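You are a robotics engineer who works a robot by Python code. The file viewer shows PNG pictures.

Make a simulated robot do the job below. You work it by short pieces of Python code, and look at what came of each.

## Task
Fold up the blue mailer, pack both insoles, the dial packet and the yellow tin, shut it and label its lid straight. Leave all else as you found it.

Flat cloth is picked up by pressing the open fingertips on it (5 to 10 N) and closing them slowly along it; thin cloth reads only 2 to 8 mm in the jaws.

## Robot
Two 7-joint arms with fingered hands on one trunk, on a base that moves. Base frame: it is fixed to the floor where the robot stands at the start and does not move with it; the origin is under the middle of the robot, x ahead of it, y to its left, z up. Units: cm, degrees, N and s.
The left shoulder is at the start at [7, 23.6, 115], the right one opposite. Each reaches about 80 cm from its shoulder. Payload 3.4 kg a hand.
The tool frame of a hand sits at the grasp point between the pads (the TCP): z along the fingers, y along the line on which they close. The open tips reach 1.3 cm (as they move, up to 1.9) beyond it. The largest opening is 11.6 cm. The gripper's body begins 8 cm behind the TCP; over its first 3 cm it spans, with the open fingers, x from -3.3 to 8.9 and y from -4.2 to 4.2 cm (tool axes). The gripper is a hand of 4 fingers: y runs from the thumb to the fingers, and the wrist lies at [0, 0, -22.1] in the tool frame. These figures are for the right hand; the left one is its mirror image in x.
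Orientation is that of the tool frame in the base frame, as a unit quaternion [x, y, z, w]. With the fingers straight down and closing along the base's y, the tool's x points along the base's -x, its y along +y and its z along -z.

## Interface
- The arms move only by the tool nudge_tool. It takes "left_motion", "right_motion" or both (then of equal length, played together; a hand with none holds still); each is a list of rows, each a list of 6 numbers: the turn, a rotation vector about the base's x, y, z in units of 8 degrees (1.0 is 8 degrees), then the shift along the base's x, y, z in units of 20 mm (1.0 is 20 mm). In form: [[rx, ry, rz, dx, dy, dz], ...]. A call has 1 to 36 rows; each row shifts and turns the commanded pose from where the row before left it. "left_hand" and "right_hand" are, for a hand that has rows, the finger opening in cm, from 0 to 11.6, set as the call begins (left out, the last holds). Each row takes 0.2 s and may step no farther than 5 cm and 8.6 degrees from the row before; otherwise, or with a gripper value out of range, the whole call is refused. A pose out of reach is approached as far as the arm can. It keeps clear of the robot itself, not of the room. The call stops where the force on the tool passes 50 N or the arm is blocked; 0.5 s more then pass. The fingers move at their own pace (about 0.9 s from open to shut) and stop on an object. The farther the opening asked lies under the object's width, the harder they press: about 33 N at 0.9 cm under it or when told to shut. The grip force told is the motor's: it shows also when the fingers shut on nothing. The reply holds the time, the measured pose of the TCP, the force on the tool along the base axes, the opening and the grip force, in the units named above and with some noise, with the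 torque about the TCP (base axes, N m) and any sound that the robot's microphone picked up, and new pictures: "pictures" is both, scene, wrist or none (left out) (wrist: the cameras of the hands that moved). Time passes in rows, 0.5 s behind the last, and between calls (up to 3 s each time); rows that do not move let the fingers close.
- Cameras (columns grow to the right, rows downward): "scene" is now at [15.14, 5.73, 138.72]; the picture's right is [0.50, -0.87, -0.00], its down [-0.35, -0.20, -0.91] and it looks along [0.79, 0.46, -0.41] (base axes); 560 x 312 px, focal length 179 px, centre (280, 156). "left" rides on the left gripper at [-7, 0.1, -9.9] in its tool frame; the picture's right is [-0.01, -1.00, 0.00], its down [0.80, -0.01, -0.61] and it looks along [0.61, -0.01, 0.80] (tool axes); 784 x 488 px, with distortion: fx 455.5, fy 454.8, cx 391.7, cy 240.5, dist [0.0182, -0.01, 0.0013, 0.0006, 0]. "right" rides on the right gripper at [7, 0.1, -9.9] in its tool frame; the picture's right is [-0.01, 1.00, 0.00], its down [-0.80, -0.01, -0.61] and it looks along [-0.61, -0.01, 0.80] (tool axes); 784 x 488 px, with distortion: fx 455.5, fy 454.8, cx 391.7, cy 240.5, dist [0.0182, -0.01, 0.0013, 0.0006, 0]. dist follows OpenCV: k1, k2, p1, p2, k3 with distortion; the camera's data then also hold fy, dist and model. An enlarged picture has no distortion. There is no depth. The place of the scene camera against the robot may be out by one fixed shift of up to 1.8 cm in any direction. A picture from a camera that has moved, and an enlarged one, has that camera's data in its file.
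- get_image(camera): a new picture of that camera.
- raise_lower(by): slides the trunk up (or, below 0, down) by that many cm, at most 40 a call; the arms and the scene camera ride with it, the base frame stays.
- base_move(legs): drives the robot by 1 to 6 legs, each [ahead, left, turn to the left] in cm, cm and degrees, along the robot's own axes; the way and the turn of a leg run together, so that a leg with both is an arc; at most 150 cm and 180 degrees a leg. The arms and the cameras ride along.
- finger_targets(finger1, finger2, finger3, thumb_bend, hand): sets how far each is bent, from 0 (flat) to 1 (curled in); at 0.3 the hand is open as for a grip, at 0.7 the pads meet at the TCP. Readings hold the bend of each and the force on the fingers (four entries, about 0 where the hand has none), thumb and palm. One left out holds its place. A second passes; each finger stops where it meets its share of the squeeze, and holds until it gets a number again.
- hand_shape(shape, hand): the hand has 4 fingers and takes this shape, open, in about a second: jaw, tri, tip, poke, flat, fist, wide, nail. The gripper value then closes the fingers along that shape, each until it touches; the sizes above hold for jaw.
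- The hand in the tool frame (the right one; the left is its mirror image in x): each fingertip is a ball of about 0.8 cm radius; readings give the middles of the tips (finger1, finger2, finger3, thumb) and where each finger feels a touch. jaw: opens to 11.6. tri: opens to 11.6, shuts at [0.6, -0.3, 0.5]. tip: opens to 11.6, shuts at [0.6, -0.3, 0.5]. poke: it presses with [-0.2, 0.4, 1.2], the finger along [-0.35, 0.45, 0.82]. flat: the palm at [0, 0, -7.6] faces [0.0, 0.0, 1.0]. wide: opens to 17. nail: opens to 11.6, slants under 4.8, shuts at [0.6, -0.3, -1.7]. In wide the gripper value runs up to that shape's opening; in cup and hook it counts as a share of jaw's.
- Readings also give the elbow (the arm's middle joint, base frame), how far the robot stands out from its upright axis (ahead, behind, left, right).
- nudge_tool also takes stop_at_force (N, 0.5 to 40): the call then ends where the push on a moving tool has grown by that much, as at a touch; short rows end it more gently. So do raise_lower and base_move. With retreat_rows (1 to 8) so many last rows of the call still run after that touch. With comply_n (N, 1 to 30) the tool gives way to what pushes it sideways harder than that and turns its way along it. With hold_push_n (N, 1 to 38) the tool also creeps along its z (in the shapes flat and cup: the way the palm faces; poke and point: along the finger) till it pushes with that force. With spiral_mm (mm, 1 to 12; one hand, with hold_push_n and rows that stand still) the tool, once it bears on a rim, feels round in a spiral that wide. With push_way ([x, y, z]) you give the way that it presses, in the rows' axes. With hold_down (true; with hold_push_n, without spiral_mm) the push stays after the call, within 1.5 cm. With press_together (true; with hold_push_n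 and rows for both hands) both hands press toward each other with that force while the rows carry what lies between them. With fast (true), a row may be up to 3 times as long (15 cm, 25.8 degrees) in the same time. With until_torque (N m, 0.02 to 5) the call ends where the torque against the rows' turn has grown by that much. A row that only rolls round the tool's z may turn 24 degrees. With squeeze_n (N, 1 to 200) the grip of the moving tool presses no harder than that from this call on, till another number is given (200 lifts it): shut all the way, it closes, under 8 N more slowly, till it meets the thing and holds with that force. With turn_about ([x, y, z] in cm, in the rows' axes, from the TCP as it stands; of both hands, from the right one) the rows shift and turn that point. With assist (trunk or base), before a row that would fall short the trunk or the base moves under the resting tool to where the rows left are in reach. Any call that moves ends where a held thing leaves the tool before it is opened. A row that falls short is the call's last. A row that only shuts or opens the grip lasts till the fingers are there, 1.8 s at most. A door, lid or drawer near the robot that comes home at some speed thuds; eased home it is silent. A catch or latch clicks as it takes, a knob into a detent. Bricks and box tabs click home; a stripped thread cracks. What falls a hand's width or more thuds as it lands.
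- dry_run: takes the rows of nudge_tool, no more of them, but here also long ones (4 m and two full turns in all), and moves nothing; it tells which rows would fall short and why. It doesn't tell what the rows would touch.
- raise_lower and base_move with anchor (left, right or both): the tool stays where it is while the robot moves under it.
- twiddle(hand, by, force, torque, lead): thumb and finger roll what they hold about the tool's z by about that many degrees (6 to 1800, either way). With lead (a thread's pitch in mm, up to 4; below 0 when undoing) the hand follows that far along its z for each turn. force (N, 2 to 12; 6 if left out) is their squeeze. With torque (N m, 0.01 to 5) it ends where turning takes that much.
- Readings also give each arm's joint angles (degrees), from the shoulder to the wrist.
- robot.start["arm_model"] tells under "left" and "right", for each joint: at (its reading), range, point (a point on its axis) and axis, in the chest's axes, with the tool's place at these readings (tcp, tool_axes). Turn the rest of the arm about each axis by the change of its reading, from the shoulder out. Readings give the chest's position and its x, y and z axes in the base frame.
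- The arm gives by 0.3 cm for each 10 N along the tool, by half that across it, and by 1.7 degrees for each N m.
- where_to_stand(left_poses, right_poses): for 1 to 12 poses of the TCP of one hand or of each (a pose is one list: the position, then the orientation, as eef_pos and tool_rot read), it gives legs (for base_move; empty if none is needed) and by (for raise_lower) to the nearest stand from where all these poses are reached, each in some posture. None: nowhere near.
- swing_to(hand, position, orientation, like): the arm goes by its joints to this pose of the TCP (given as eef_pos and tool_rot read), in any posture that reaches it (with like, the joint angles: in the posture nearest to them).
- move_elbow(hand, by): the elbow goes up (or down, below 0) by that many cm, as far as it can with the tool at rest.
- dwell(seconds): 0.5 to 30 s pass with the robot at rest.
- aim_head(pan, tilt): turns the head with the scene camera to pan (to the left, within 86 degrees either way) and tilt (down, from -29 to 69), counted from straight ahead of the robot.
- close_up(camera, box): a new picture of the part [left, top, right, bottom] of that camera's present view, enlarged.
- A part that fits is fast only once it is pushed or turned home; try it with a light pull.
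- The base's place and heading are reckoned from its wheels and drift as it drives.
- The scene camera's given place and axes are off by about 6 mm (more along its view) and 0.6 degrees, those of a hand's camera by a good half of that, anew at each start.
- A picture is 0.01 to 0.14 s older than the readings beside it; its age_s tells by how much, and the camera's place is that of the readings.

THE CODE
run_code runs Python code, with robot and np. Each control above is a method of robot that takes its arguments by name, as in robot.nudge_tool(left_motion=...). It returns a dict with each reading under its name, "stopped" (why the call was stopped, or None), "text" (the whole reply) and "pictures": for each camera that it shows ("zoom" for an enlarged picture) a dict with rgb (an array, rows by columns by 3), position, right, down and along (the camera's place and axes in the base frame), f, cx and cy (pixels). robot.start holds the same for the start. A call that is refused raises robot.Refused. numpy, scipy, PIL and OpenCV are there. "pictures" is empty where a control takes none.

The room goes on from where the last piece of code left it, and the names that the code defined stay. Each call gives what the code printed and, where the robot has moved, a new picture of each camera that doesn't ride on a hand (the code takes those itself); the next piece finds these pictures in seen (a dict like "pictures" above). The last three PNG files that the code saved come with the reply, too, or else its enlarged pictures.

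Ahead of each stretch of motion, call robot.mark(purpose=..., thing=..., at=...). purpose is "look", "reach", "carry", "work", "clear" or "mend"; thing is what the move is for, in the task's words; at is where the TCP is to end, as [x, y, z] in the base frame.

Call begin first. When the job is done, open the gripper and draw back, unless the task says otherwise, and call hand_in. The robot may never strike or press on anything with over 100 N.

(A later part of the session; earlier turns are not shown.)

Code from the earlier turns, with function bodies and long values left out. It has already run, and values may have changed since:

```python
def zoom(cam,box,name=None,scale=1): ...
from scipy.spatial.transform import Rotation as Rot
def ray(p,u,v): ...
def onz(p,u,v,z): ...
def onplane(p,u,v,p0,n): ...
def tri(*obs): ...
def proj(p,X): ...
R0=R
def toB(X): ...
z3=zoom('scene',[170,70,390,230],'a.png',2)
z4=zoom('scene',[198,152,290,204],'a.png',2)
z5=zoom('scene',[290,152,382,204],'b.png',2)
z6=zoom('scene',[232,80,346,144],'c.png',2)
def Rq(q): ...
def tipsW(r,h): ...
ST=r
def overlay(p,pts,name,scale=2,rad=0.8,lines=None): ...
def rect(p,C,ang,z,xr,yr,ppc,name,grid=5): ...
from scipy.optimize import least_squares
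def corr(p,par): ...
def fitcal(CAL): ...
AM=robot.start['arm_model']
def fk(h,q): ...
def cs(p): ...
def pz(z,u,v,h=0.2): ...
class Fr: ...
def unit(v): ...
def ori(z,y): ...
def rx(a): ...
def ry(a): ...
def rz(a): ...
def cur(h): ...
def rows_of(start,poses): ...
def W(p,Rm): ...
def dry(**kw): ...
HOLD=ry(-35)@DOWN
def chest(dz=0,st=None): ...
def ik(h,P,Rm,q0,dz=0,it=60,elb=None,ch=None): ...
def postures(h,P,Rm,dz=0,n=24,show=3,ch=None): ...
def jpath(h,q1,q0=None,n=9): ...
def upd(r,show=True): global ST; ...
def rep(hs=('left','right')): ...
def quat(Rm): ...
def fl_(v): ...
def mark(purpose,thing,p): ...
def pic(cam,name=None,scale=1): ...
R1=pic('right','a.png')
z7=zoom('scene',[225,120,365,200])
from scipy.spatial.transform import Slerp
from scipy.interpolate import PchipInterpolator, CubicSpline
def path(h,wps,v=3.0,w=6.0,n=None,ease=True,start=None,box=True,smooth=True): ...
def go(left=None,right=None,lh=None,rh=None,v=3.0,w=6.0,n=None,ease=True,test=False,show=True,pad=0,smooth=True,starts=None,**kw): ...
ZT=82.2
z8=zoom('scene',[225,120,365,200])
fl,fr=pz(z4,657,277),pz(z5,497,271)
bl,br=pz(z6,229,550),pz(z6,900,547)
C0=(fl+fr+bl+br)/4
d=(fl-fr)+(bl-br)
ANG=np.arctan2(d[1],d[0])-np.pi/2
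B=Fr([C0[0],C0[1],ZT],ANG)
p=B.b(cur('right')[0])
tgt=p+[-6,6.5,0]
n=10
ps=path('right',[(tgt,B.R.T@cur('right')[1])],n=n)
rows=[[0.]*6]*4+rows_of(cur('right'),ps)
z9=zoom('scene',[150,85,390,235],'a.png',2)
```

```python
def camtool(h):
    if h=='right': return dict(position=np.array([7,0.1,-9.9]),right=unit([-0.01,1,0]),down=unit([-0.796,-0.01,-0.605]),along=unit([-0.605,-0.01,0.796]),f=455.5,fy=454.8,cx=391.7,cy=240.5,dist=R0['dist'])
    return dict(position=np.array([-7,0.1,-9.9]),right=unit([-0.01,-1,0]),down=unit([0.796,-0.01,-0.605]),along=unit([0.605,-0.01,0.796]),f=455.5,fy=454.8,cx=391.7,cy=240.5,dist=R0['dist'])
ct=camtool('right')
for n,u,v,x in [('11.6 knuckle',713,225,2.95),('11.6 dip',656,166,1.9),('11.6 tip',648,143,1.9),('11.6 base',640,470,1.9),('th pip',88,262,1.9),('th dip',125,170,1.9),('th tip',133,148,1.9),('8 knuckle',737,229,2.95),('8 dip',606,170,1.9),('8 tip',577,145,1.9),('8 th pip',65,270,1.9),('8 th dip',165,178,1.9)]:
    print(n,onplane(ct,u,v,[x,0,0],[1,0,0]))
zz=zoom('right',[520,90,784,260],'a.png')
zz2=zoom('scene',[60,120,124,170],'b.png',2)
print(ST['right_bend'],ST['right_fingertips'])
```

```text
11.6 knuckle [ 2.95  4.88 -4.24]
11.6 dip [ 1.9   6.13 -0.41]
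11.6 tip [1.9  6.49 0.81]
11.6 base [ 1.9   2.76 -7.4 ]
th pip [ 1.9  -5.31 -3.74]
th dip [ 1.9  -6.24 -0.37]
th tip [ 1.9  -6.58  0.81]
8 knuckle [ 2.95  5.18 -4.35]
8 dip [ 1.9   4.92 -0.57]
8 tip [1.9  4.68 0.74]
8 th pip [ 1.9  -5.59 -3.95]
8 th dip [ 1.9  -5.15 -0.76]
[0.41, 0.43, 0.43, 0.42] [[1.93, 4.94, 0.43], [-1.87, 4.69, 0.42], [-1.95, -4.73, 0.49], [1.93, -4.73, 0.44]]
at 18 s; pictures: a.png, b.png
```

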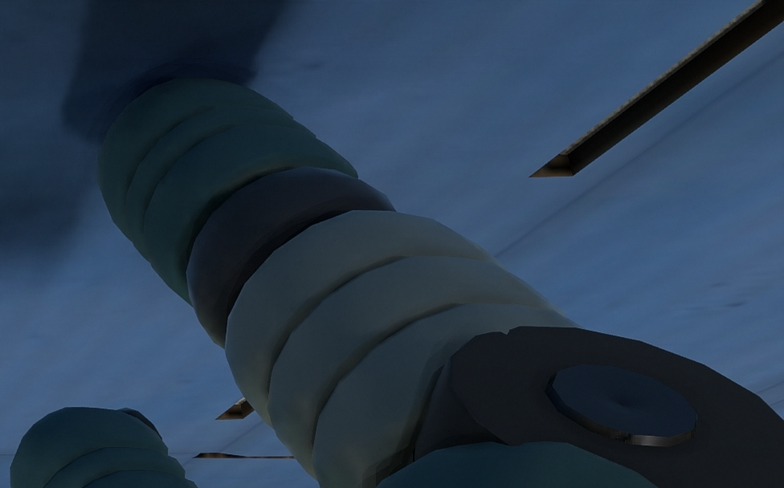

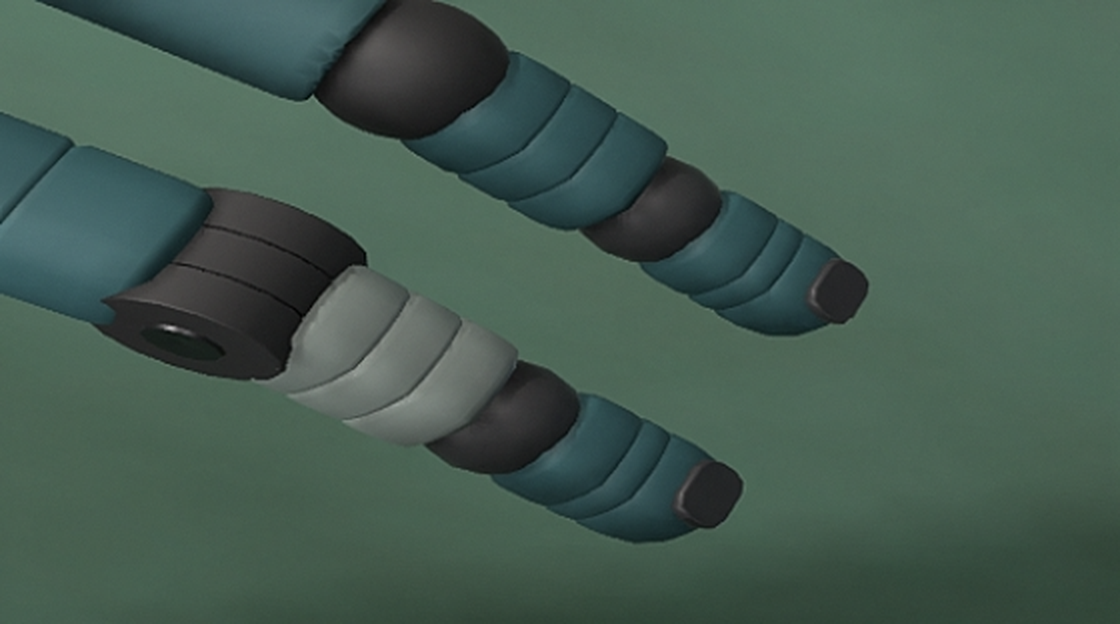

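```python
B0=B
bFL=B0.w([-24.11,29.04,0]);bBL=B0.w([32.68,38.88,0]);bE=B0.w([-14.8,-26.6,0])
def over(X):
    X=np.array(X)[:2];f=unit((bE-bFL)[:2]);l=unit((bBL-bFL)[:2])
    nf=np.array([f[1],-f[0]]);nl=np.array([-l[1],l[0]])
    return round(float((X-bFL[:2])@nf),1),round(float((X-bFL[:2])@nl),1)
def arcY(p,Rm,th,cx):
    """turn a pose about the crease X=cx (axis along Y); th>0 raises the panel"""
    Q=ry(-th*np.sign(cx));c=np.array([cx,0,0.15])
    return c+Q@(np.array(p,float)-c),Q@Rm
def track(h,F,poses,q0,dz=0):
    q=np.array(q0,float);lo,hi=np.array(AM[h]['range']).T
    for p,Rm in poses:
        q,err,pts=ik(h,F.w(p),F.wR(Rm),q,dz)
        print('   ',np.round(p,1),np.round(q),'err %.1f'%err,'m %.0f'%np.minimum(q-lo,hi-q).min(),'elbow',F.b(pts[3]).round(0))
for phi,dx,dy in [(28,-6,10.2)]:
    F=Fr(B0.w([dx,dy,0]),B0.ang+np.radians(phi))
    for n,p in [('flap22',[22,17.85,0]),('flap28',[28,17.85,0]),('side',[0,27.6,0]),('sideF',[-7.4,27.6,0]),('sideB',[7.4,27.6,0]),('front12',[-15.25,12,0]),('front6',[-15.25,6,0]),('front0',[-15.25,0,0]),('ear',[-13.5,19.7,0]),('floorFL',[-8,12.5,0])]: print(n,over(F.w(p)))
    for flip in (1,-1):
        G=rx(-15)@ori([0,-1,0],[0,0,-flip]) if False else ori([0,-np.cos(0.2),-np.sin(0.2)],[0,0,-flip])
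        print('flip',flip)
        o=postures('left',F.w([24.5,16,0.2]),F.wR(G),n=16,show=0)
        seen_=[]
        for m,q,pts in o:
            key=np.sign(q[5])
            if key in seen_: continue
            seen_.append(key)
            track('left',F,[arcY([24.5,16,0.2],G,t,7.95) for t in (0,30,60,90,120)],q);print()
```

```text
flap22 (-30.0, 2.2)
flap28 (-35.6, 4.0)
side (-6.0, 4.6)
sideF (1.0, 2.3)
sideB (-13.0, 6.9)
front12 (3.5, -15.0)
front6 (1.6, -20.7)
front0 (-0.3, -26.4)
ear (4.3, -7.1)
floorFL (-3.2, -12.3)
flip 1
    [24.5 16.   0.2] [  36.   53.  -54.   51.  -20.   67. -114.] err 0.0 m 48 elbow [-2. 45. 19.]
    [22.3 16.   8.5] [  22.   70.  -42.   83.  -13.   48. -138.] err 0.0 m 34 elbow [-5. 52. 23.]
    [16.2 16.  14.5] [  30.   91.  -60.  109.   22.   38. -172.] err 7.1 m 0 elbow [-7. 56. 32.]
    [ 7.9 16.  16.7] [ 140.  138. -147.  129.  -47.   42. -172.] err 6.2 m 0 elbow [-22.  55.  16.]
    [-0.4 16.  14.5] [ 133.  147. -147.  139.  -62.   54. -172.] err 10.0 m 0 elbow [-27.  54.  16.]

    [24.5 16.   0.2] [ 23.  39. -12.  51. 123. -76.  78.] err 0.0 m 39 elbow [-4. 42. 14.]
    [22.3 16.   8.5] [  5.  46.   1.  83. 124. -62.  65.] err 0.0 m 40 elbow [-9. 48. 14.]
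    [16.2 16.  14.5] [-16.  44.  17. 109. 121. -53.  46.] err 0.0 m 35 elbow [-15.  51.  14.]
    [ 7.9 16.  16.7] [-32.  29.  27. 128. 118. -52.  17.] err 0.0 m 16 elbow [-24.  50.  12.]
    [-0.4 16.  14.5] [-43.   9.  27. 135. 117. -63. -25.] err 0.0 m 9 elbow [-34.  45.  11.]

flip -1
    [24.5 16.   0.2] [ 38.  53. -57.  51. -17.  66.  65.] err 0.0 m 49 elbow [-1. 45. 19.]
    [22.3 16.   8.5] [ 25.  71. -46.  83. -10.  48.  40.] err 0.0 m 61 elbow [-4. 52. 24.]
    [16.2 16.  14.5] [  1.  92. -32. 109.  25.  38. -14.] err 0.0 m 35 elbow [-7. 55. 32.]
    [ 7.9 16.  16.7] [  8. 106. -52. 128.  54.  46. -76.] err 0.0 m 16 elbow [-8. 56. 38.]
    [-0.4 16.  14.5] [   7.  102.  -67.  135.   53.   54. -123.] err 0.0 m 9 elbow [-8. 56. 36.]

    [24.5 16.   0.2] [ 23.  31.   3.  51. 107. -82. -99.] err 0.0 m 33 elbow [-5. 40. 12.]
    [22.3 16.   8.5] [   7.   33.   13.   83.  107.  -72. -109.] err 0.0 m 43 elbow [-10.  43.  11.]
    [16.2 16.  14.5] [  -9.   28.   23.  109.  106.  -66. -127.] err 0.0 m 35 elbow [-16.  45.   9.]
    [ 7.9 16.  16.7] [ -24.   16.   30.  128.  106.  -65. -156.] err 0.0 m 16 elbow [-25.  44.   8.]
    [-0.4 16.  14.5] [ -20.  -23.   43.  135.   94.  -99. -172.] err 7.9 m 0 elbow [-32.  28.   8.]
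at 18 s; pictures: none, as the robot has not moved
```

```python
def wts(F=None,**kw):
    F=F or B
    a={h+'_poses':[fl_(F.w(p))+quat(F.wR(Rm)) for p,Rm in ps] for h,ps in kw.items()}
    r=robot.where_to_stand(**a); return {k:v for k,v in r.items() if k in('legs','by')} or r['text']
def aim(yaw,tilt,roll=0):
    """fingers point along heading yaw, tilted from straight down; roll 0: +y side is the upper one"""
    z=rz(yaw)@np.array([np.sin(np.radians(tilt)),0,-np.cos(np.radians(tilt))]);y=rz(yaw)@np.array([np.cos(np.radians(tilt)),0,np.sin(np.radians(tilt))])
    return ori(z,y)@rz(roll)
for phi,dx,dy in [(9.4,-6.7,5),(20,-6.7,12.2),(25,-6.6,10.6)]:
    F=Fr(B0.w([dx,dy,0]),B0.ang+np.radians(phi));print(phi,over(F.w([-15.25,9,0])),over(F.w([24,17.85,0])))
    for yaw,tilt in [(0,30),(-30,35),(-50,40),(-70,50)]:
        print('  hook',yaw,tilt,[wts(F,left=[([-14.5,9,0],aim(yaw,tilt,ro))]) for ro in (0,180)])
    for yaw in (-90,-60):
        print('  ear',yaw,[wts(F,left=[arcY([-12.5,15.5,0.2],aim(yaw,85,ro),t,-7.95) for t in (0,60,120)]) for ro in (0,180)])
    print('  lid',[wts(F,left=[arcY([24.5,16,0.2],aim(-90,80,ro),t,7.95) for t in (0,60,120)]) for ro in (0,180)])
```

```text
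9.4 (2.0, -17.5) (-37.2, -9.0)
  hook 0 30 [{'legs': [], 'by': 10.0}, {'legs': [], 'by': 10.0}]
  hook -30 35 [{'legs': [], 'by': 10.0}, {'legs': [], 'by': 10.0}]
  hook -50 40 [{'legs': [], 'by': 10.0}, {'legs': [], 'by': 10.0}]
  hook -70 50 [{'legs': [], 'by': 10.0}, {'legs': [], 'by': 10.0}]
  ear -90 [{'legs': [], 'by': 0.0}, {'legs': [], 'by': 0.0}]
  ear -60 [{'legs': [], 'by': 0.0}, {'legs': [], 'by': 0.0}]
  lid [{'legs': [[0.0, 0.0, -30.0]], 'by': -20.0}, {'legs': [[0.0, 0.0, -30.0]], 'by': -20.0}]
20 (2.2, -13.4) (-34.7, 2.2)
  hook 0 30 [{'legs': [], 'by': 10.0}, {'legs': [], 'by': 10.0}]
  hook -30 35 [{'legs': [], 'by': 10.0}, {'legs': [], 'by': 10.0}]
  hook -50 40 [{'legs': [], 'by': 10.0}, {'legs': [], 'by': 10.0}]
  hook -70 50 [{'legs': [], 'by': 10.0}, {'legs': [], 'by': 10.0}]
  ear -90 [{'legs': [], 'by': 0.0}, {'legs': [], 'by': 0.0}]
  ear -60 [{'legs': [], 'by': 10.0}, {'legs': [], 'by': 10.0}]
  lid [{'legs': [[0.0, 0.0, -15.0]], 'by': -20.0}, {'legs': [[0.0, 0.0, -15.0]], 'by': -20.0}]
25 (2.9, -16.5) (-32.6, 2.3)
  hook 0 30 [{'legs': [], 'by': 10.0}, {'legs': [], 'by': 10.0}]
  hook -30 35 [{'legs': [], 'by': 10.0}, {'legs': [], 'by': 10.0}]
  hook -50 40 [{'legs': [], 'by': 10.0}, {'legs': [], 'by': 10.0}]
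  hook -70 50 [{'legs': [], 'by': 10.0}, {'legs': [], 'by': 10.0}]
  ear -90 [{'legs': [], 'by': 0.0}, {'legs': [], 'by': 0.0}]
  ear -60 [{'legs': [], 'by': 10.0}, {'legs': [], 'by': 10.0}]
  lid [{'legs': [[0.0, 0.0, -15.0]], 'by': -40.0}, {'legs': [[0.0, 0.0, -15.0]], 'by': -40.0}]
at 18 s; pictures: scene
```

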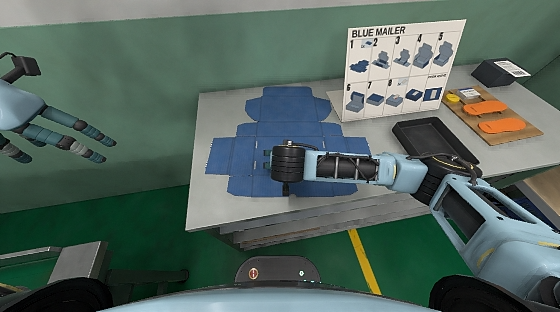

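```python
HP=np.array([-1.2,-2.5,2.3])
mark('mend','blue mailer',HP)
go(right=[([-2.6,0.5,3.2],HOLD),(HP+[0,0,0.25],HOLD)],rh=11.6,v=1.5)
PHI,DX,DY=21.0,-6.8,12.1
def Fat(t): return Fr(B0.w([DX*t,DY*t,0]),B0.ang+np.radians(PHI*t))
def drag(t0,t1,n,lead,force=10):
    P,Rm=cur('right');Fa=Fat(t0);pb,Rb=Fa.b(P),Fa.R.T@Rm
    s=np.arange(1,n+1)/n;s=s-0.5*np.sin(2*np.pi*s)/(2*np.pi)
    ps=[(Fat(t0+(t1-t0)*k).w(pb),Fat(t0+(t1-t0)*k).wR(Rb)) for k in s]
    robot.mark(purpose='work',thing='blue mailer',at=fl_(ps[-1][0]))
    return upd(robot.nudge_tool(right_motion=[[0.]*6]*lead+rows_of((P,Rm),ps),hold_push_n=force,push_way=[0,0,-1],hold_down=True))
drag(0,0.35,6,5)
z9=zoom('scene',[150,85,390,235])
rect(cs(z9),Fat(0.35).o,Fat(0.35).ang,ZT+0.2,[-30,40],[-32,42],14,'b.png')
```

```text
t 19.1 stopped: None | chest z 115.03
left tcp [-14.68  43.35  23.85] z [-0. -0. -1.] y [ 0.01  1.   -0.  ] F [-0.43  0.56  0.3 ] gap 11.59 grip 0.1 ff [0.0, 0.0, 0.0, 0.1, 0.0, 0.0] q [ -34.   86.   62.  124.  103. -115.  123.]
right tcp [-1.29 -2.46  2.35] z [ 0.57  0.01 -0.82] y [-0.    1.    0.01] F [ 0.09 -0.11  0.4 ] gap 11.59 grip 0.0 ff [0.0, 0.0, 0.1, 0.1, 0.2, 0.0] q [ 56.  35. -81. 121.  26. -88.  -9.]
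   > right joints allow a turn about the tool's z of: [240.0, -210.0]
t 22.0 stopped: None | chest z 114.93
left tcp [-14.73  43.29  23.88] z [-0. -0. -1.] y [ 0.01  1.   -0.  ] F [-0.76  1.2   0.7 ] gap 11.59 grip 0.1 ff [0.1, 0.0, 0.1, 0.0, 0.1, 0.0] q [ -34.   86.   62.  124.  103. -115.  123.]
right tcp [-3.25  1.56  2.28] z [ 0.57  0.08 -0.82] y [-0.13  0.99  0.  ] F [ 0.83 -3.83 10.1 ] gap 11.54 grip 0.0 ff [4.6, 0.0, 0.0, 0.0, 5.8, 0.0] q [ 56.  31. -83. 121.  24. -88. -11.]
   > right_touch: [[2.33, 7.25, 0.9], -, -, [2.25, -7.24, 0.99]]
   > right joints allow a turn about the tool's z of: [230.0, -220.0]
at 22 s; pictures: scene, b.png
```

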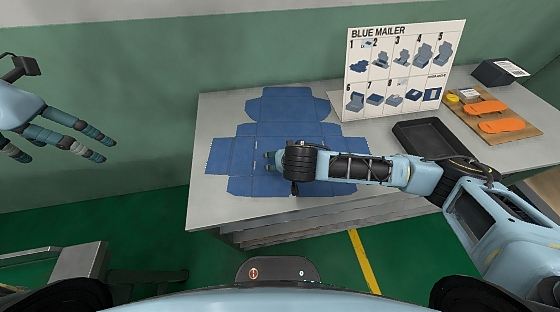

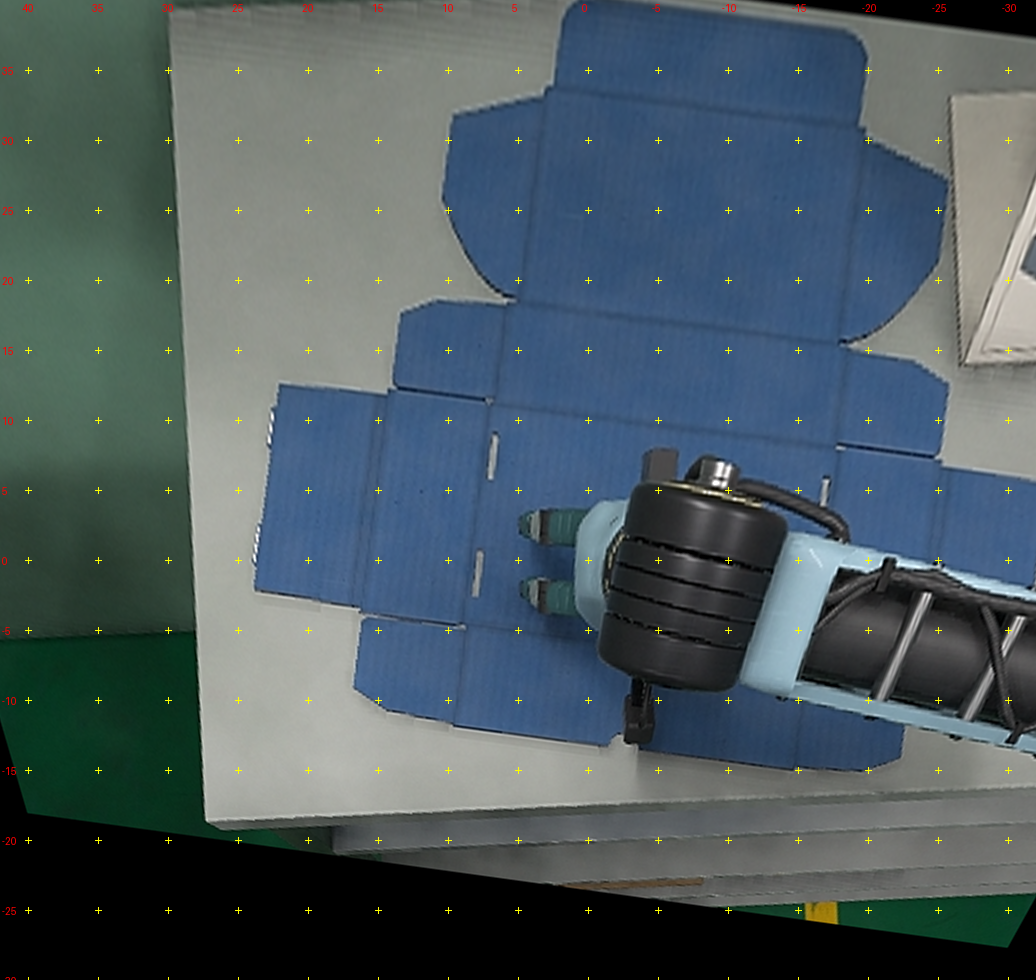

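```python
zz=zoom('right',[580,80,740,180],'a.png')
zz2=zoom('right',[50,80,210,180],'b.png')
print(ST['right_bend'],ST['right_fingertips'],B.b(tipsW(ST,'right')))
r=robot.dwell(seconds=0.5); upd(r)
```

```text
[0.3, 0.29, 0.29, 0.3] [[1.92, 6.66, 0.4], [-1.87, 6.74, 0.52], [-1.88, -6.62, 0.47], [1.84, -6.61, 0.38]] [[-5.44  7.99  0.86]
 [-2.3   8.48  2.94]
 [-0.6  -4.78  2.97]
 [-3.67 -5.16  0.9 ]]
t 22.5 stopped: None | chest z 114.93
left tcp [-14.72  43.29  23.88] z [-0. -0. -1.] y [ 0.01  1.   -0.  ] F [-0.68 -0.62 -0.3 ] gap 11.59 grip 0.1 ff [0.1, 0.1, 0.0, 0.1, 0.1, 0.0] q [ -34.   86.   62.  124.  103. -115.  123.]
right tcp [-3.25  1.55  2.28] z [ 0.57  0.07 -0.82] y [-0.13  0.99 -0.  ] F [ 1.02 -3.86 11.4 ] gap 11.53 grip 0.0 ff [4.8, 0.0, 0.0, 0.0, 5.7, 0.0] q [ 56.  31. -83. 121.  24. -88. -11.]
   > right_touch: [[2.34, 7.19, 1.02], -, -, [2.28, -7.15, 1.04]]
at 23 s; pictures: scene, a.png, b.png
```

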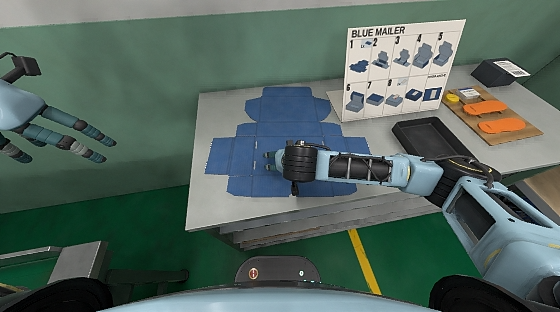

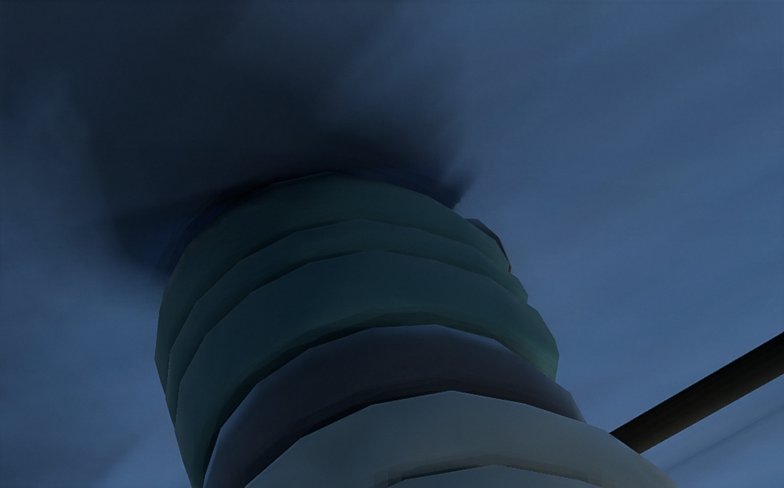

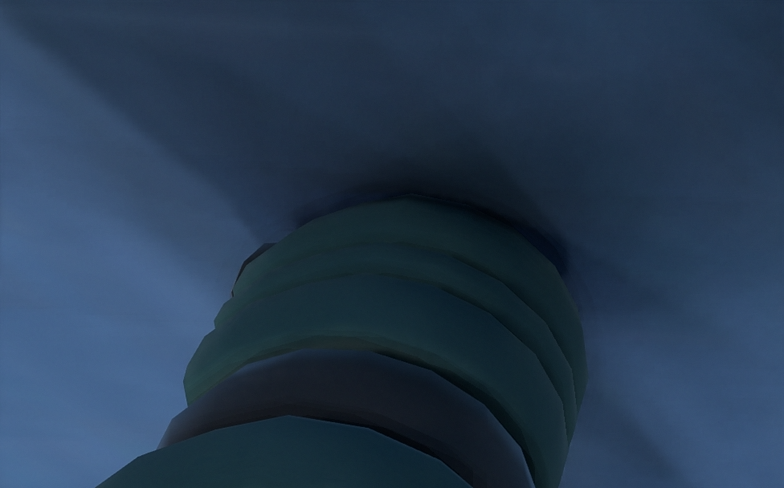

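```python
mark('mend','blue mailer',[-0.5,-1.5,1.2])
upd(robot.hand_shape(shape='wide',hand='right'))
print(ST['right_fingertips'],B.b(tipsW(ST,'right')))
t=np.array(ST['right_fingertips'])[[0,3]].mean(0)
off=HOLD@t
tgt=np.array([-2.2,-1.5,1.15])-off; print(tgt)
go(right=[(B.b(cur('right')[0])*[.5,.5,1]+tgt*[.5,.5,0],rz(3)@HOLD),(tgt,HOLD)],v=1.5)
drag(0,0.3,5,5,force=8)
z9=zoom('scene',[150,85,390,235])
rect(cs(z9),Fat(0.3).o,Fat(0.3).ang,ZT+0.2,[-30,40],[-32,42],14,'b.png')
```

```text
t 23.4 stopped: None | chest z 115.01
left tcp [-14.71  43.35  23.87] z [-0. -0. -1.] y [ 0.01  1.   -0.  ] F [-0.65 -0.32 -0.3 ] gap 11.59 grip 0.1 ff [0.0, 0.0, 0.0, 0.1, 0.0, 0.1] q [ -34.   86.   62.  124.  104. -115.  124.]
right tcp [-3.3  1.7  1.9] z [ 0.57  0.08 -0.82] y [-0.13  0.99  0.01] F [ 0.48 -0.97  0.7 ] gap 16.91 grip 0.1 ff [0.0, 0.1, 0.0, 0.0, 0.1, 0.0] q [ 56.  31. -84. 121.  24. -88. -11.]
[[1.9, 9.38, -1.28], [-1.95, 9.34, -1.4], [-1.89, -9.3, -1.32], [1.84, -9.3, -1.29]] [[-6.82 10.7   1.91]
 [-3.76 11.05  4.23]
 [-1.29 -7.42  4.01]
 [-4.29 -7.81  1.84]]
[ 0.07 -1.54  1.17]
t 24.7 stopped: None | chest z 115.02
left tcp [-14.67  43.35  23.85] z [-0. -0. -1.] y [ 0.01  1.   -0.  ] F [ 0.04  0.3  -0.1 ] gap 11.59 grip 0.0 ff [0.0, 0.1, 0.1, 0.0, 0.1, 0.1] q [ -34.   86.   62.  124.  104. -115.  123.]
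right tcp [ 0.07 -1.41  1.21] z [ 0.57 -0.01 -0.82] y [ 0.  1. -0.] F [-0.25  0.43  0.4 ] gap 16.85 grip 0.0 ff [0.0, 0.0, 0.0, 0.0, 0.0, 0.0] q [ 55.  32. -81. 116.  25. -87. -10.]
   > right joints allow a turn about the tool's z of: [230.0, -210.0]
t 27.2 stopped: None | chest z 115.02
left tcp [-14.7   43.33  23.86] z [-0. -0. -1.] y [ 0.01  1.   -0.  ] F [ 0.31 -0.74 -0.1 ] gap 11.59 grip 0.1 ff [0.1, 0.0, 0.0, 0.0, 0.1, 0.0] q [ -34.   86.   62.  124.  103. -115.  123.]
right tcp [-1.67  1.87  0.51] z [ 0.56  0.06 -0.82] y [-0.1   0.99  0.  ] F [ 2.12 -2.38  7.4 ] gap 16.87 grip 0.0 ff [4.1, 0.0, 0.0, 0.0, 2.5, 0.0] q [ 55.  28. -83. 116.  24. -86. -12.]
   > right_touch: [[2.21, 9.38, -0.87], -, -, [2.33, -9.46, -0.91]]
   > right joints allow a turn about the tool's z of: [220.0, -220.0]
at 27 s; pictures: scene, b.png
```

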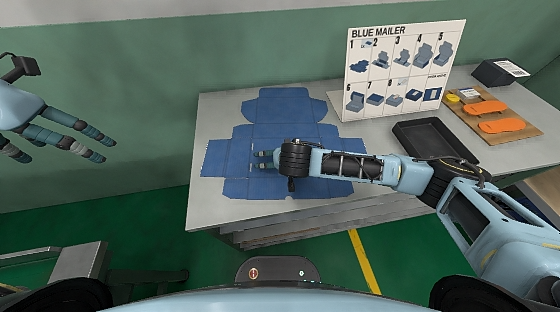

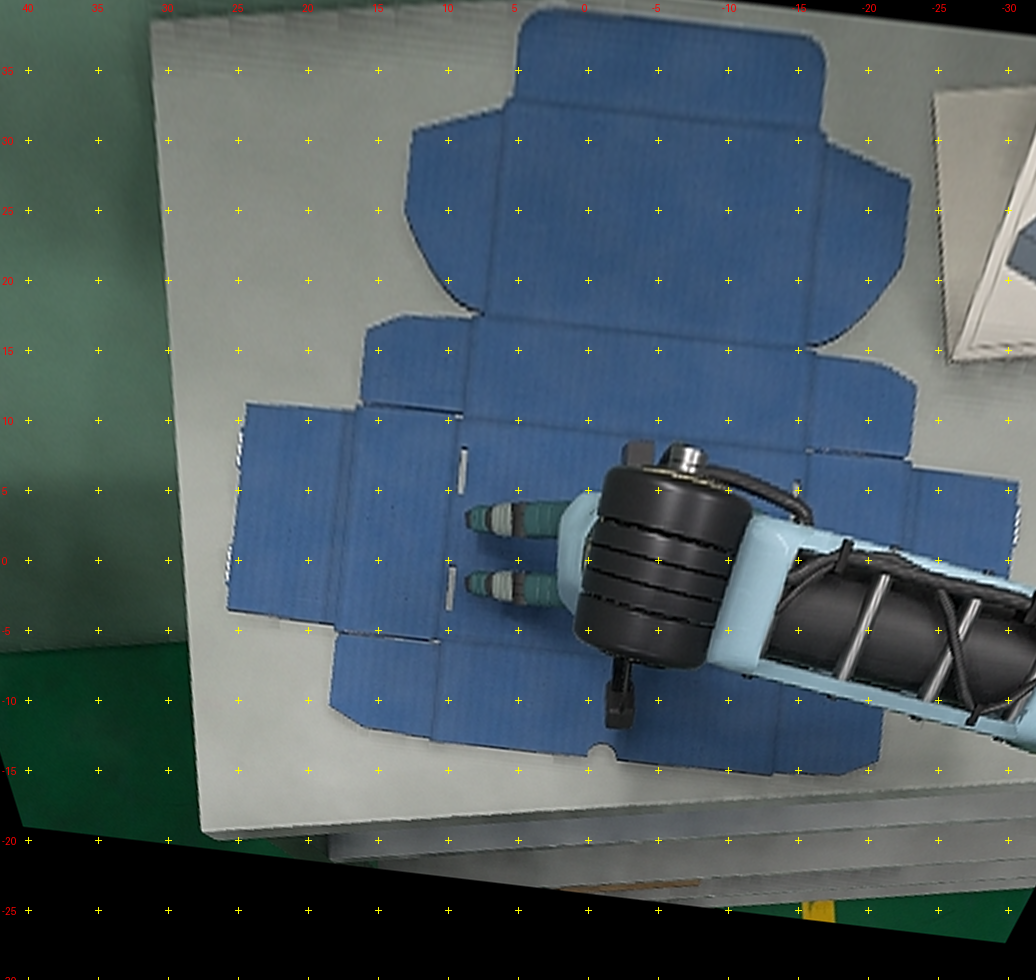

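```python
def slide(d,n,lead,force,h='right'):
    P,Rm=cur(h);s=np.arange(1,n+1)/n;s=s-0.5*np.sin(2*np.pi*s)/(2*np.pi)
    ps=[(P+B0.R@np.array(d)*k,Rm) for k in s]
    robot.mark(purpose='work',thing='blue mailer',at=fl_(ps[-1][0]))
    return upd(robot.nudge_tool(**{h+'_motion':[[0.]*6]*lead+rows_of((P,Rm),ps)},hold_push_n=force,push_way=[0,0,-1],hold_down=True))
slide([-4,4,0],10,3,14)
z9=zoom('scene',[150,85,390,235])
rect(cs(z9),B0.o,B0.ang,ZT+0.2,[-30,40],[-32,42],14,'b.png')
print(ST['right_fingertips'])
```

```text
t 30.5 stopped: None | chest z 114.95
left tcp [-14.74  43.24  23.76] z [-0. -0. -1.] y [ 0.01  1.   -0.  ] F [ 0.2  -0.03  0.6 ] gap 11.59 grip 0.0 ff [0.0, 0.1, 0.1, 0.0, 0.1, 0.0] q [ -34.   86.   62.  124.  103. -115.  123.]
right tcp [-5.8   5.86  0.53] z [ 0.56  0.06 -0.82] y [-0.1   0.99 -0.  ] F [ 1.88 -4.27 16.3 ] gap 16.77 grip 0.0 ff [5.4, 0.0, 0.0, 0.0, 10.8, 0.1] q [ 53.  21. -86. 117.  20. -94.  -7.]
   > right_touch: [[2.13, 9.42, -0.9], -, -, [2.11, -9.37, -0.93]]
   > right joints allow a turn about the tool's z of: [200.0, -220.0]
[[1.85, 9.43, -1.4], [-1.94, 9.16, -1.17], [-1.95, -9.26, -1.24], [1.94, -9.4, -1.26]]
at 31 s; pictures: scene, b.png
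```

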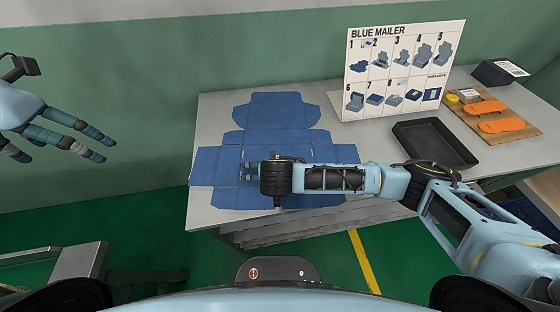

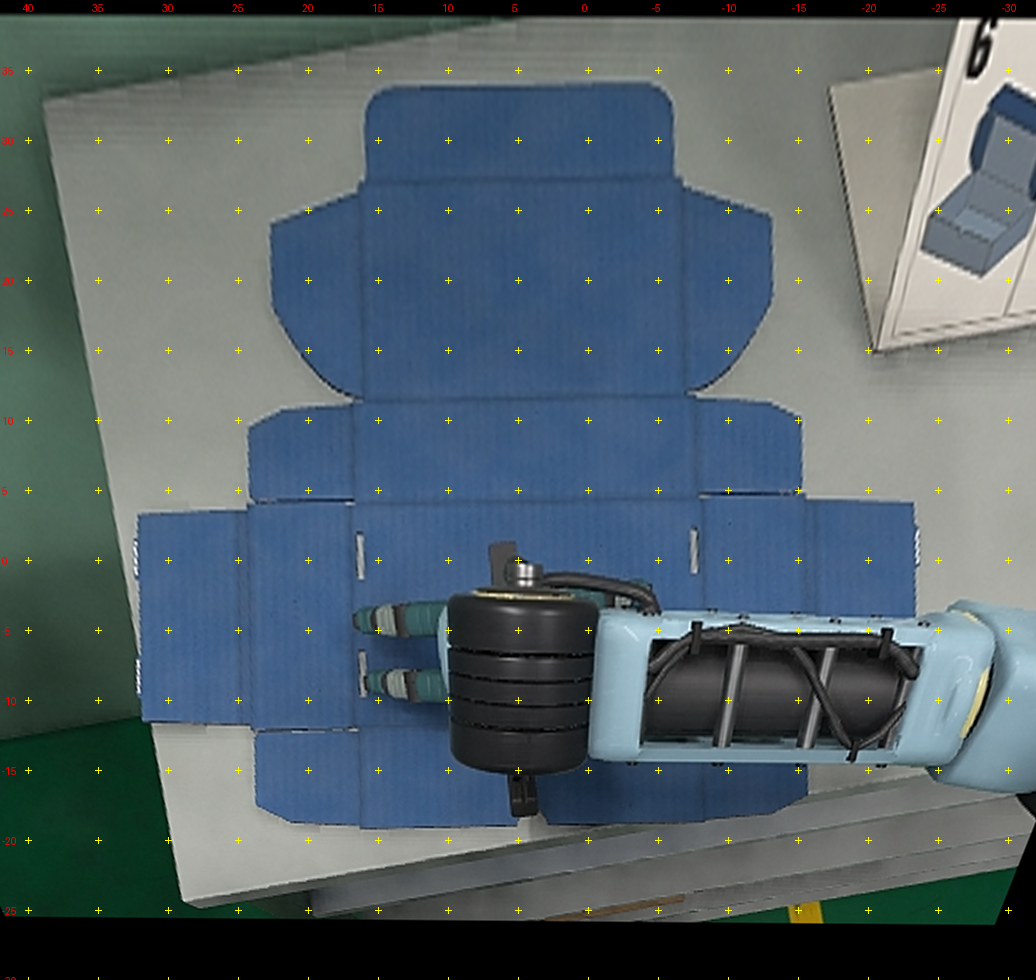

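```python
slide([-1.2,4.4,0],8,0,14)
from scipy import ndimage as ndi
def bluemask(rgb):
    a=rgb.astype(float); return (a[...,2]>a[...,0]*1.35+4)&(a[...,2]>a[...,1]*1.15)
def seg(a,b,n): return [np.array(a)+(np.array(b)-np.array(a))*t for t in (np.arange(n)+.5)/n]
OUT_side=seg([-7.4,27.6],[-6.2,27.6],2)+seg([-2,27.6],[2,27.6],5)+seg([6.2,27.6],[7.4,27.6],2)+seg([-7.5,21],[-7.35,27],6)+seg([7.5,21],[7.35,27],6)
OUT_front=seg([-15.25,2],[-15.25,12],8)+seg([-13.4,19.7],[-8.8,19.7],5)
OUT_back=seg([13.4,19.7],[8.8,19.7],5)+seg([22.2,17.85],[27.7,17.85],6)+seg([37.7,0],[37.7,9],6)
def mirror(L): return L+[np.array([p[0],-p[1]]) for p in L]
def fitframe(p,F,pts,z=0.2,name=None):
    m=ndi.binary_opening(bluemask(p['rgb']),iterations=1)
    sd=ndi.gaussian_filter(ndi.distance_transform_edt(~m)-ndi.distance_transform_edt(m),0.7)
    P=np.array([[a[0],a[1],a[2] if len(a)>2 else z] for a in pts])
    def res(x):
        G=Fr(F.w([x[0],x[1],0]),F.ang+np.radians(x[2]));uv=proj(p,G.w(P))-0.5
        return ndi.map_coordinates(sd,[uv[:,1],uv[:,0]],order=1,mode='nearest')
    s=least_squares(res,[0,0,0],loss='cauchy',f_scale=4,diff_step=None,x_scale=0.3)
    s=least_squares(res,s.x,loss='cauchy',f_scale=0.8)
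    G=Fr(F.w([s.x[0],s.x[1],0]),F.ang+np.radians(s.x[2]))
    print('shift',s.x,'median px',np.median(np.abs(s.fun)).round(2),'| in B0',B0.b(G.o),np.degrees(G.ang-B0.ang).round(2))
    if name: overlay(p,G.w(P),name,rad=0.05)
    return G
z9=cs(zoom('scene',[160,90,370,225]))
B=fitframe(z9,Fr(B0.w([-4.7,7.7,0]),B0.ang+np.radians(1)),mirror(OUT_side+OUT_front+OUT_back),name='a.png')
rep()
print([over(B.w([x,27.6,0])) for x in (-7,-5,-3,-1,1)])
```

```text
t 32.8 stopped: None | chest z 115.08
left tcp [-14.77  43.27  23.86] z [-0. -0. -1.] y [ 0.01  1.   -0.  ] F [0.61 0.02 0.5 ] gap 11.59 grip 0.1 ff [0.0, 0.0, 0.0, 0.0, 0.0, 0.0] q [ -34.   86.   62.  124.  104. -115.  124.]
right tcp [-7.16 10.49  0.6 ] z [ 0.56  0.05 -0.82] y [-0.11  0.99 -0.01] F [-1.29  0.16 11.9 ] gap 16.68 grip 0.1 ff [5.9, 0.1, 0.1, 0.1, 6.5, 0.0] q [ 52.  11. -87. 110.  19. -97.  -6.]
   > right_touch: [[2.31, 9.57, -1.1], -, -, [2.24, -9.27, -0.78]]
   > right joints allow a turn about the tool's z of: [170.0, -210.0]
shift [ 0.43 -1.59 -0.24] median px 0.66 | in B0 [-4.25  6.12  0.  ] 0.76
t 32.8 stopped: None | chest z 115.08
left tcp [-10.03  37.29  23.86] z [-0. -0. -1.] y [ 0.02  1.   -0.  ] F [0.61 0.02 0.5 ] gap 11.59 grip 0.1 ff [0.0, 0.0, 0.0, 0.0, 0.0, 0.0] q [ -34.   86.   62.  124.  104. -115.  124.]
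right tcp [-2.86  4.41  0.6 ] z [ 0.56  0.04 -0.82] y [-0.09  1.   -0.01] F [-1.29  0.18 11.9 ] gap 16.68 grip 0.1 ff [5.9, 0.1, 0.1, 0.1, 6.5, 0.0] q [ 52.  11. -87. 110.  19. -97.  -6.]
   > right_touch: [[2.31, 9.57, -1.1], -, -, [2.24, -9.27, -0.78]]
   > right joints allow a turn about the tool's z of: [170.0, -210.0]
[(-13.1, 2.4), (-15.1, 2.1), (-17.0, 1.7), (-19.0, 1.4), (-21.0, 1.1)]
at 33 s; pictures: scene, a.png
```

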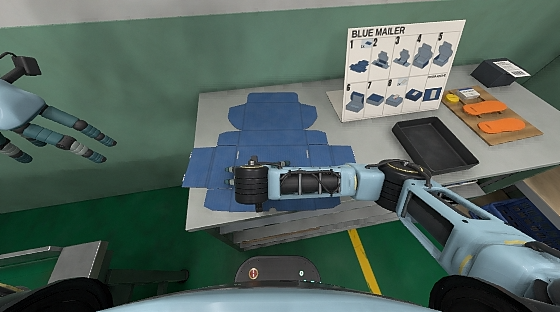

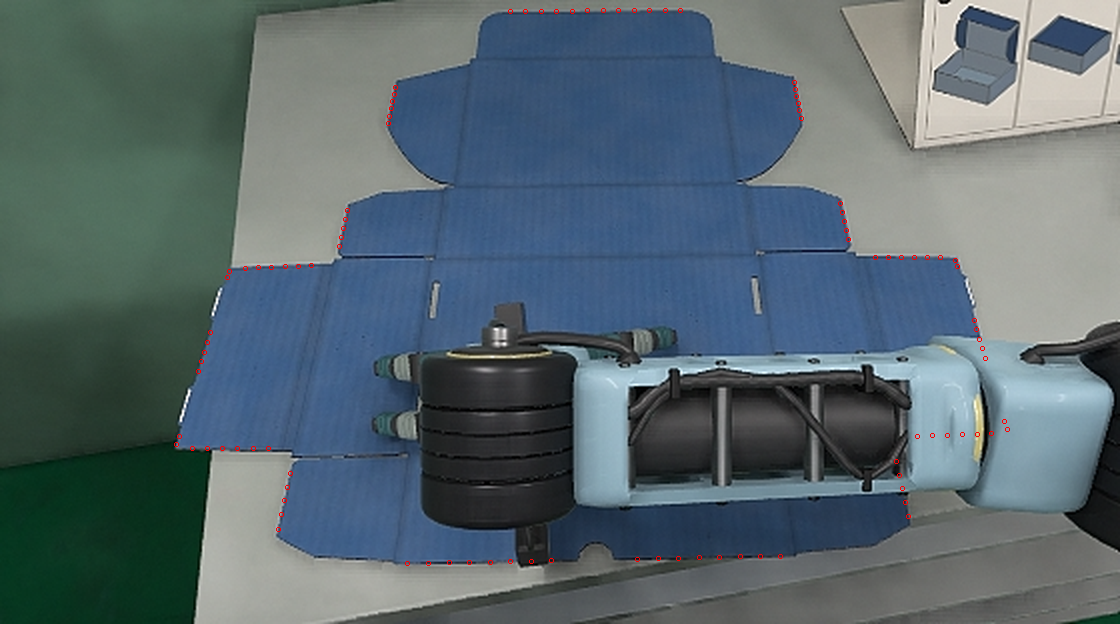

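```python
G1=aim(-81,85,180)
P1=np.array([-4.4,27.1,0.1]); PRE1=P1-G1[:,2]*6
o=postures('left',*W(PRE1,G1),n=30,show=8)
for q0 in ([0,45,15,110,115,-75,85],):
    qL,err,pts=ik('left',*W(PRE1,G1),q0);print(qL,err,B.b(pts[3]));jpath('left',qL,n=6)
go(left=[(PRE1+[0,6,8],aim(-85,55,180)),(PRE1,G1)],test=True)
```

```text
left margin 27 [  19.   71.  -58.   65.   -7.   88. -131.] elbow [-31.  48.  23.] wrist [-9. 55.  3.]
   left margin 27 [  12.   69.  -47.   65.  -12.   88. -129.] elbow [-31.  48.  22.] wrist [-9. 55.  3.]
   left margin 27 [  10.   69.  -45.   65.  -13.   88. -128.] elbow [-31.  48.  22.] wrist [-9. 55.  3.]
   left margin 20 [  -5.   53.   -6.   65.  -39.   95. -114.] elbow [-34.  45.  16.] wrist [-9. 55.  3.]
   left margin 18 [  -5.   50.   -2.   65.  -43.   97. -112.] elbow [-34.  44.  15.] wrist [-9. 55.  3.]
   left margin 18 [ -5.  50.  -1.  65. 137. -97.  68.] elbow [-34.  44.  15.] wrist [-9. 55.  3.]
   left margin 13 [  -4.   43.    9.   65.  -54.  102. -108.] elbow [-34.  42.  13.] wrist [-9. 55.  3.]
   left margin 12 [  -4.   41.   11.   65.  124. -103.   73.] elbow [-34.  41.  13.] wrist [-9. 55.  3.]
[  -4.36   43.43    8.03   65.13  127.19 -101.29   71.97] 0.0022324973288887543 [-34.39  42.03  13.12]
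  t0.00 tcp [-10.  37.  24.] wrist [-10.  37.  46.] elbow [-34.  50.  33.]
  t0.20 tcp [-10.  39.  20.] wrist [-8. 46. 41.] elbow [-36.  50.  29.]
  t0.40 tcp [-9. 40. 16.] wrist [-8. 53. 34.] elbow [-37.  49.  25.]
  t0.60 tcp [-8. 39. 11.] wrist [-8. 57. 24.] elbow [-37.  47.  20.]
  t0.80 tcp [-7. 37.  6.] wrist [-8. 58. 13.] elbow [-36.  45.  16.]
  t1.00 tcp [-5. 33.  1.] wrist [-9. 55.  3.] elbow [-34.  42.  13.]
18 rows; every row is in reach
left fingertips at the last pose, as now bent (base frame): [[34.8, 119.6, 76.2], [31.1, 118.5, 76.2], [31.5, 117.4, 89.4], [35.1, 118.5, 89.4]]
at 33 s; pictures: scene
```

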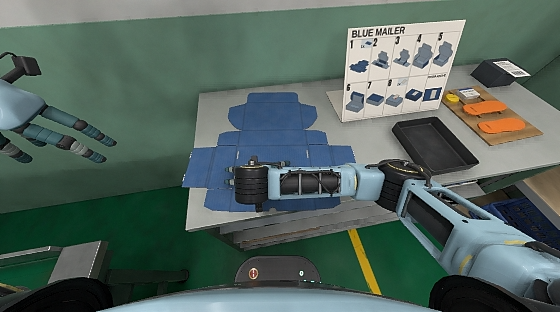

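```python
L1=pic('left','a.png')
zc=cs(zoom('scene',[0,215,160,305],'b.png',2))
```

```text
at 33 s; pictures: a.png, b.png
```

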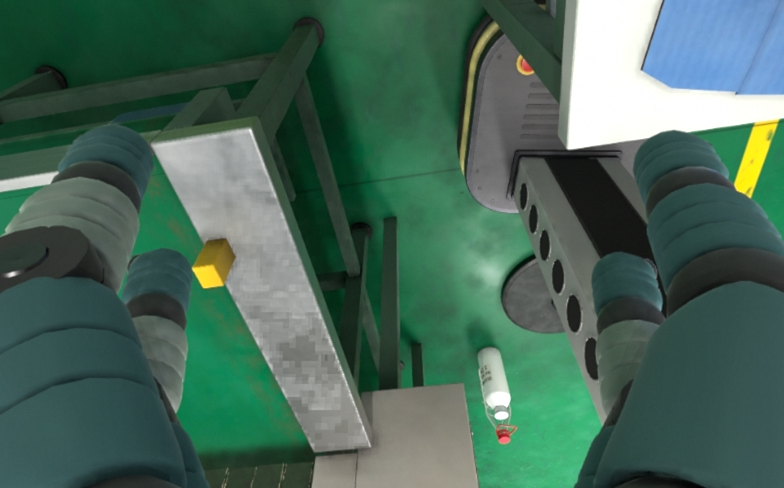

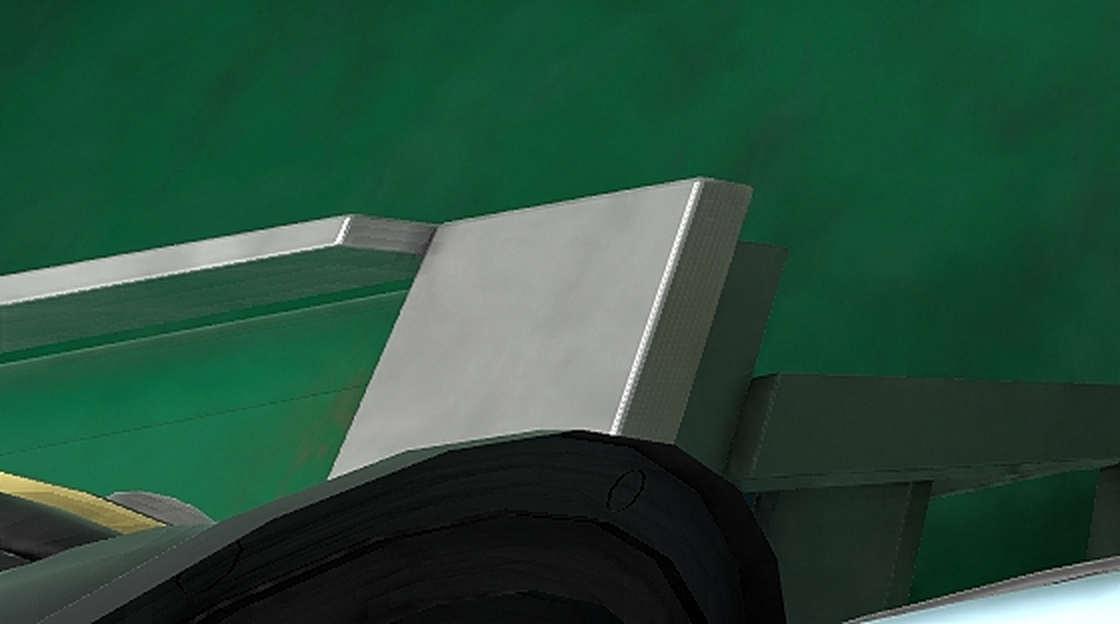

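```python
RB=Fr([-0.13,80.75,0],np.radians(6.8))
for n,a,b in [('plate near corner',(252,127),(702/2,178/2)),('plate far corner',(151,143),(440/2,225/2))]:
    X,e=tri((L1,*a),(zc,*b));print(n,'robot',RB.b(X),'box',B.b(X),e)
print('bench corner',B.b(onz(L1,567,149,ZT)),B.b(bFL),tri((L1,567,149),(cs(z3),190/2,622/2)))
print('ear corner',B.b(onz(L1,641,71,ZT+.2)),B.b(onz(L1,666,88,ZT+.2)),B.b(onz(L1,733,94,ZT+.2)))
```

```text
plate near corner robot [21.82 51.43 74.98] box [-20.58  50.61  -7.22] [0.15, 0.15]
plate far corner robot [20.03 61.57 74.77] box [-22.16  60.78  -7.43] [0.11, 0.11]
bench corner [-19.57  23.17   0.  ] [-19.56  23.19   0.  ] (array([ 20.28, 107.42,  82.31]), [0.01, 0.01])
ear corner [-13.42  19.33   0.2 ] [-14.68  17.12   0.2 ] [-15.19  12.05   0.2 ]
at 33 s; pictures: none, as the robot has not moved
```

```python
mark('reach','blue mailer',PRE1)
go(left=[(PRE1+[0,5,8],aim(-85,55,180)),(PRE1,G1)],lh=4.0)
L2=pic('left')
def ov(p,lines,name,pts=(),scale=1): overlay(p,pts,name,scale=scale,lines=[B.w(np.array(l,float)) for l in lines])
ov(L2,[[[-7.5,20,.2],[-7.35,27.6,.2],[7.35,27.6,.2],[7.5,20,.2]],[B.b(bFL),B.b(bFL+(bBL-bFL)*.25),B.b(bFL+(bBL-bFL)*.5)]],'a.png',tipsW(ST,'left'))
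print(ST['left_fingertips'])
```

```text
t 38.0 stopped: None | chest z 115.04
left tcp [-5.37 32.99  0.53] z [ 0.15 -0.98 -0.09] y [-0.02  0.09 -1.  ] F [-0.68 -0.51  0.  ] gap 3.85 grip 0.0 ff [0.0, 0.0, 0.1, 0.1, 0.0, 0.1] q [ -5.  54.  -6.  66. 142. -94.  66.]
right tcp [-2.87  4.72  0.58] z [ 0.56  0.06 -0.82] y [-0.1  1.   0. ] F [ 0.41  1.46 13.  ] gap 16.85 grip 0.1 ff [6.6, 0.1, 0.0, 0.0, 6.3, 0.1] q [ 52.  11. -87. 111.  19. -96.  -6.]
   > right_touch: [[2.21, 9.45, -0.92], -, -, [2.16, -9.47, -1.01]]
   > left joints allow a turn about the tool's z of: [250.0, -110.0]
[[-1.89, 2.81, 0.48], [1.84, 2.83, 0.56], [2.0, -2.8, 0.43], [-1.88, -2.76, 0.48]]
at 38 s; pictures: scene, a.png
```

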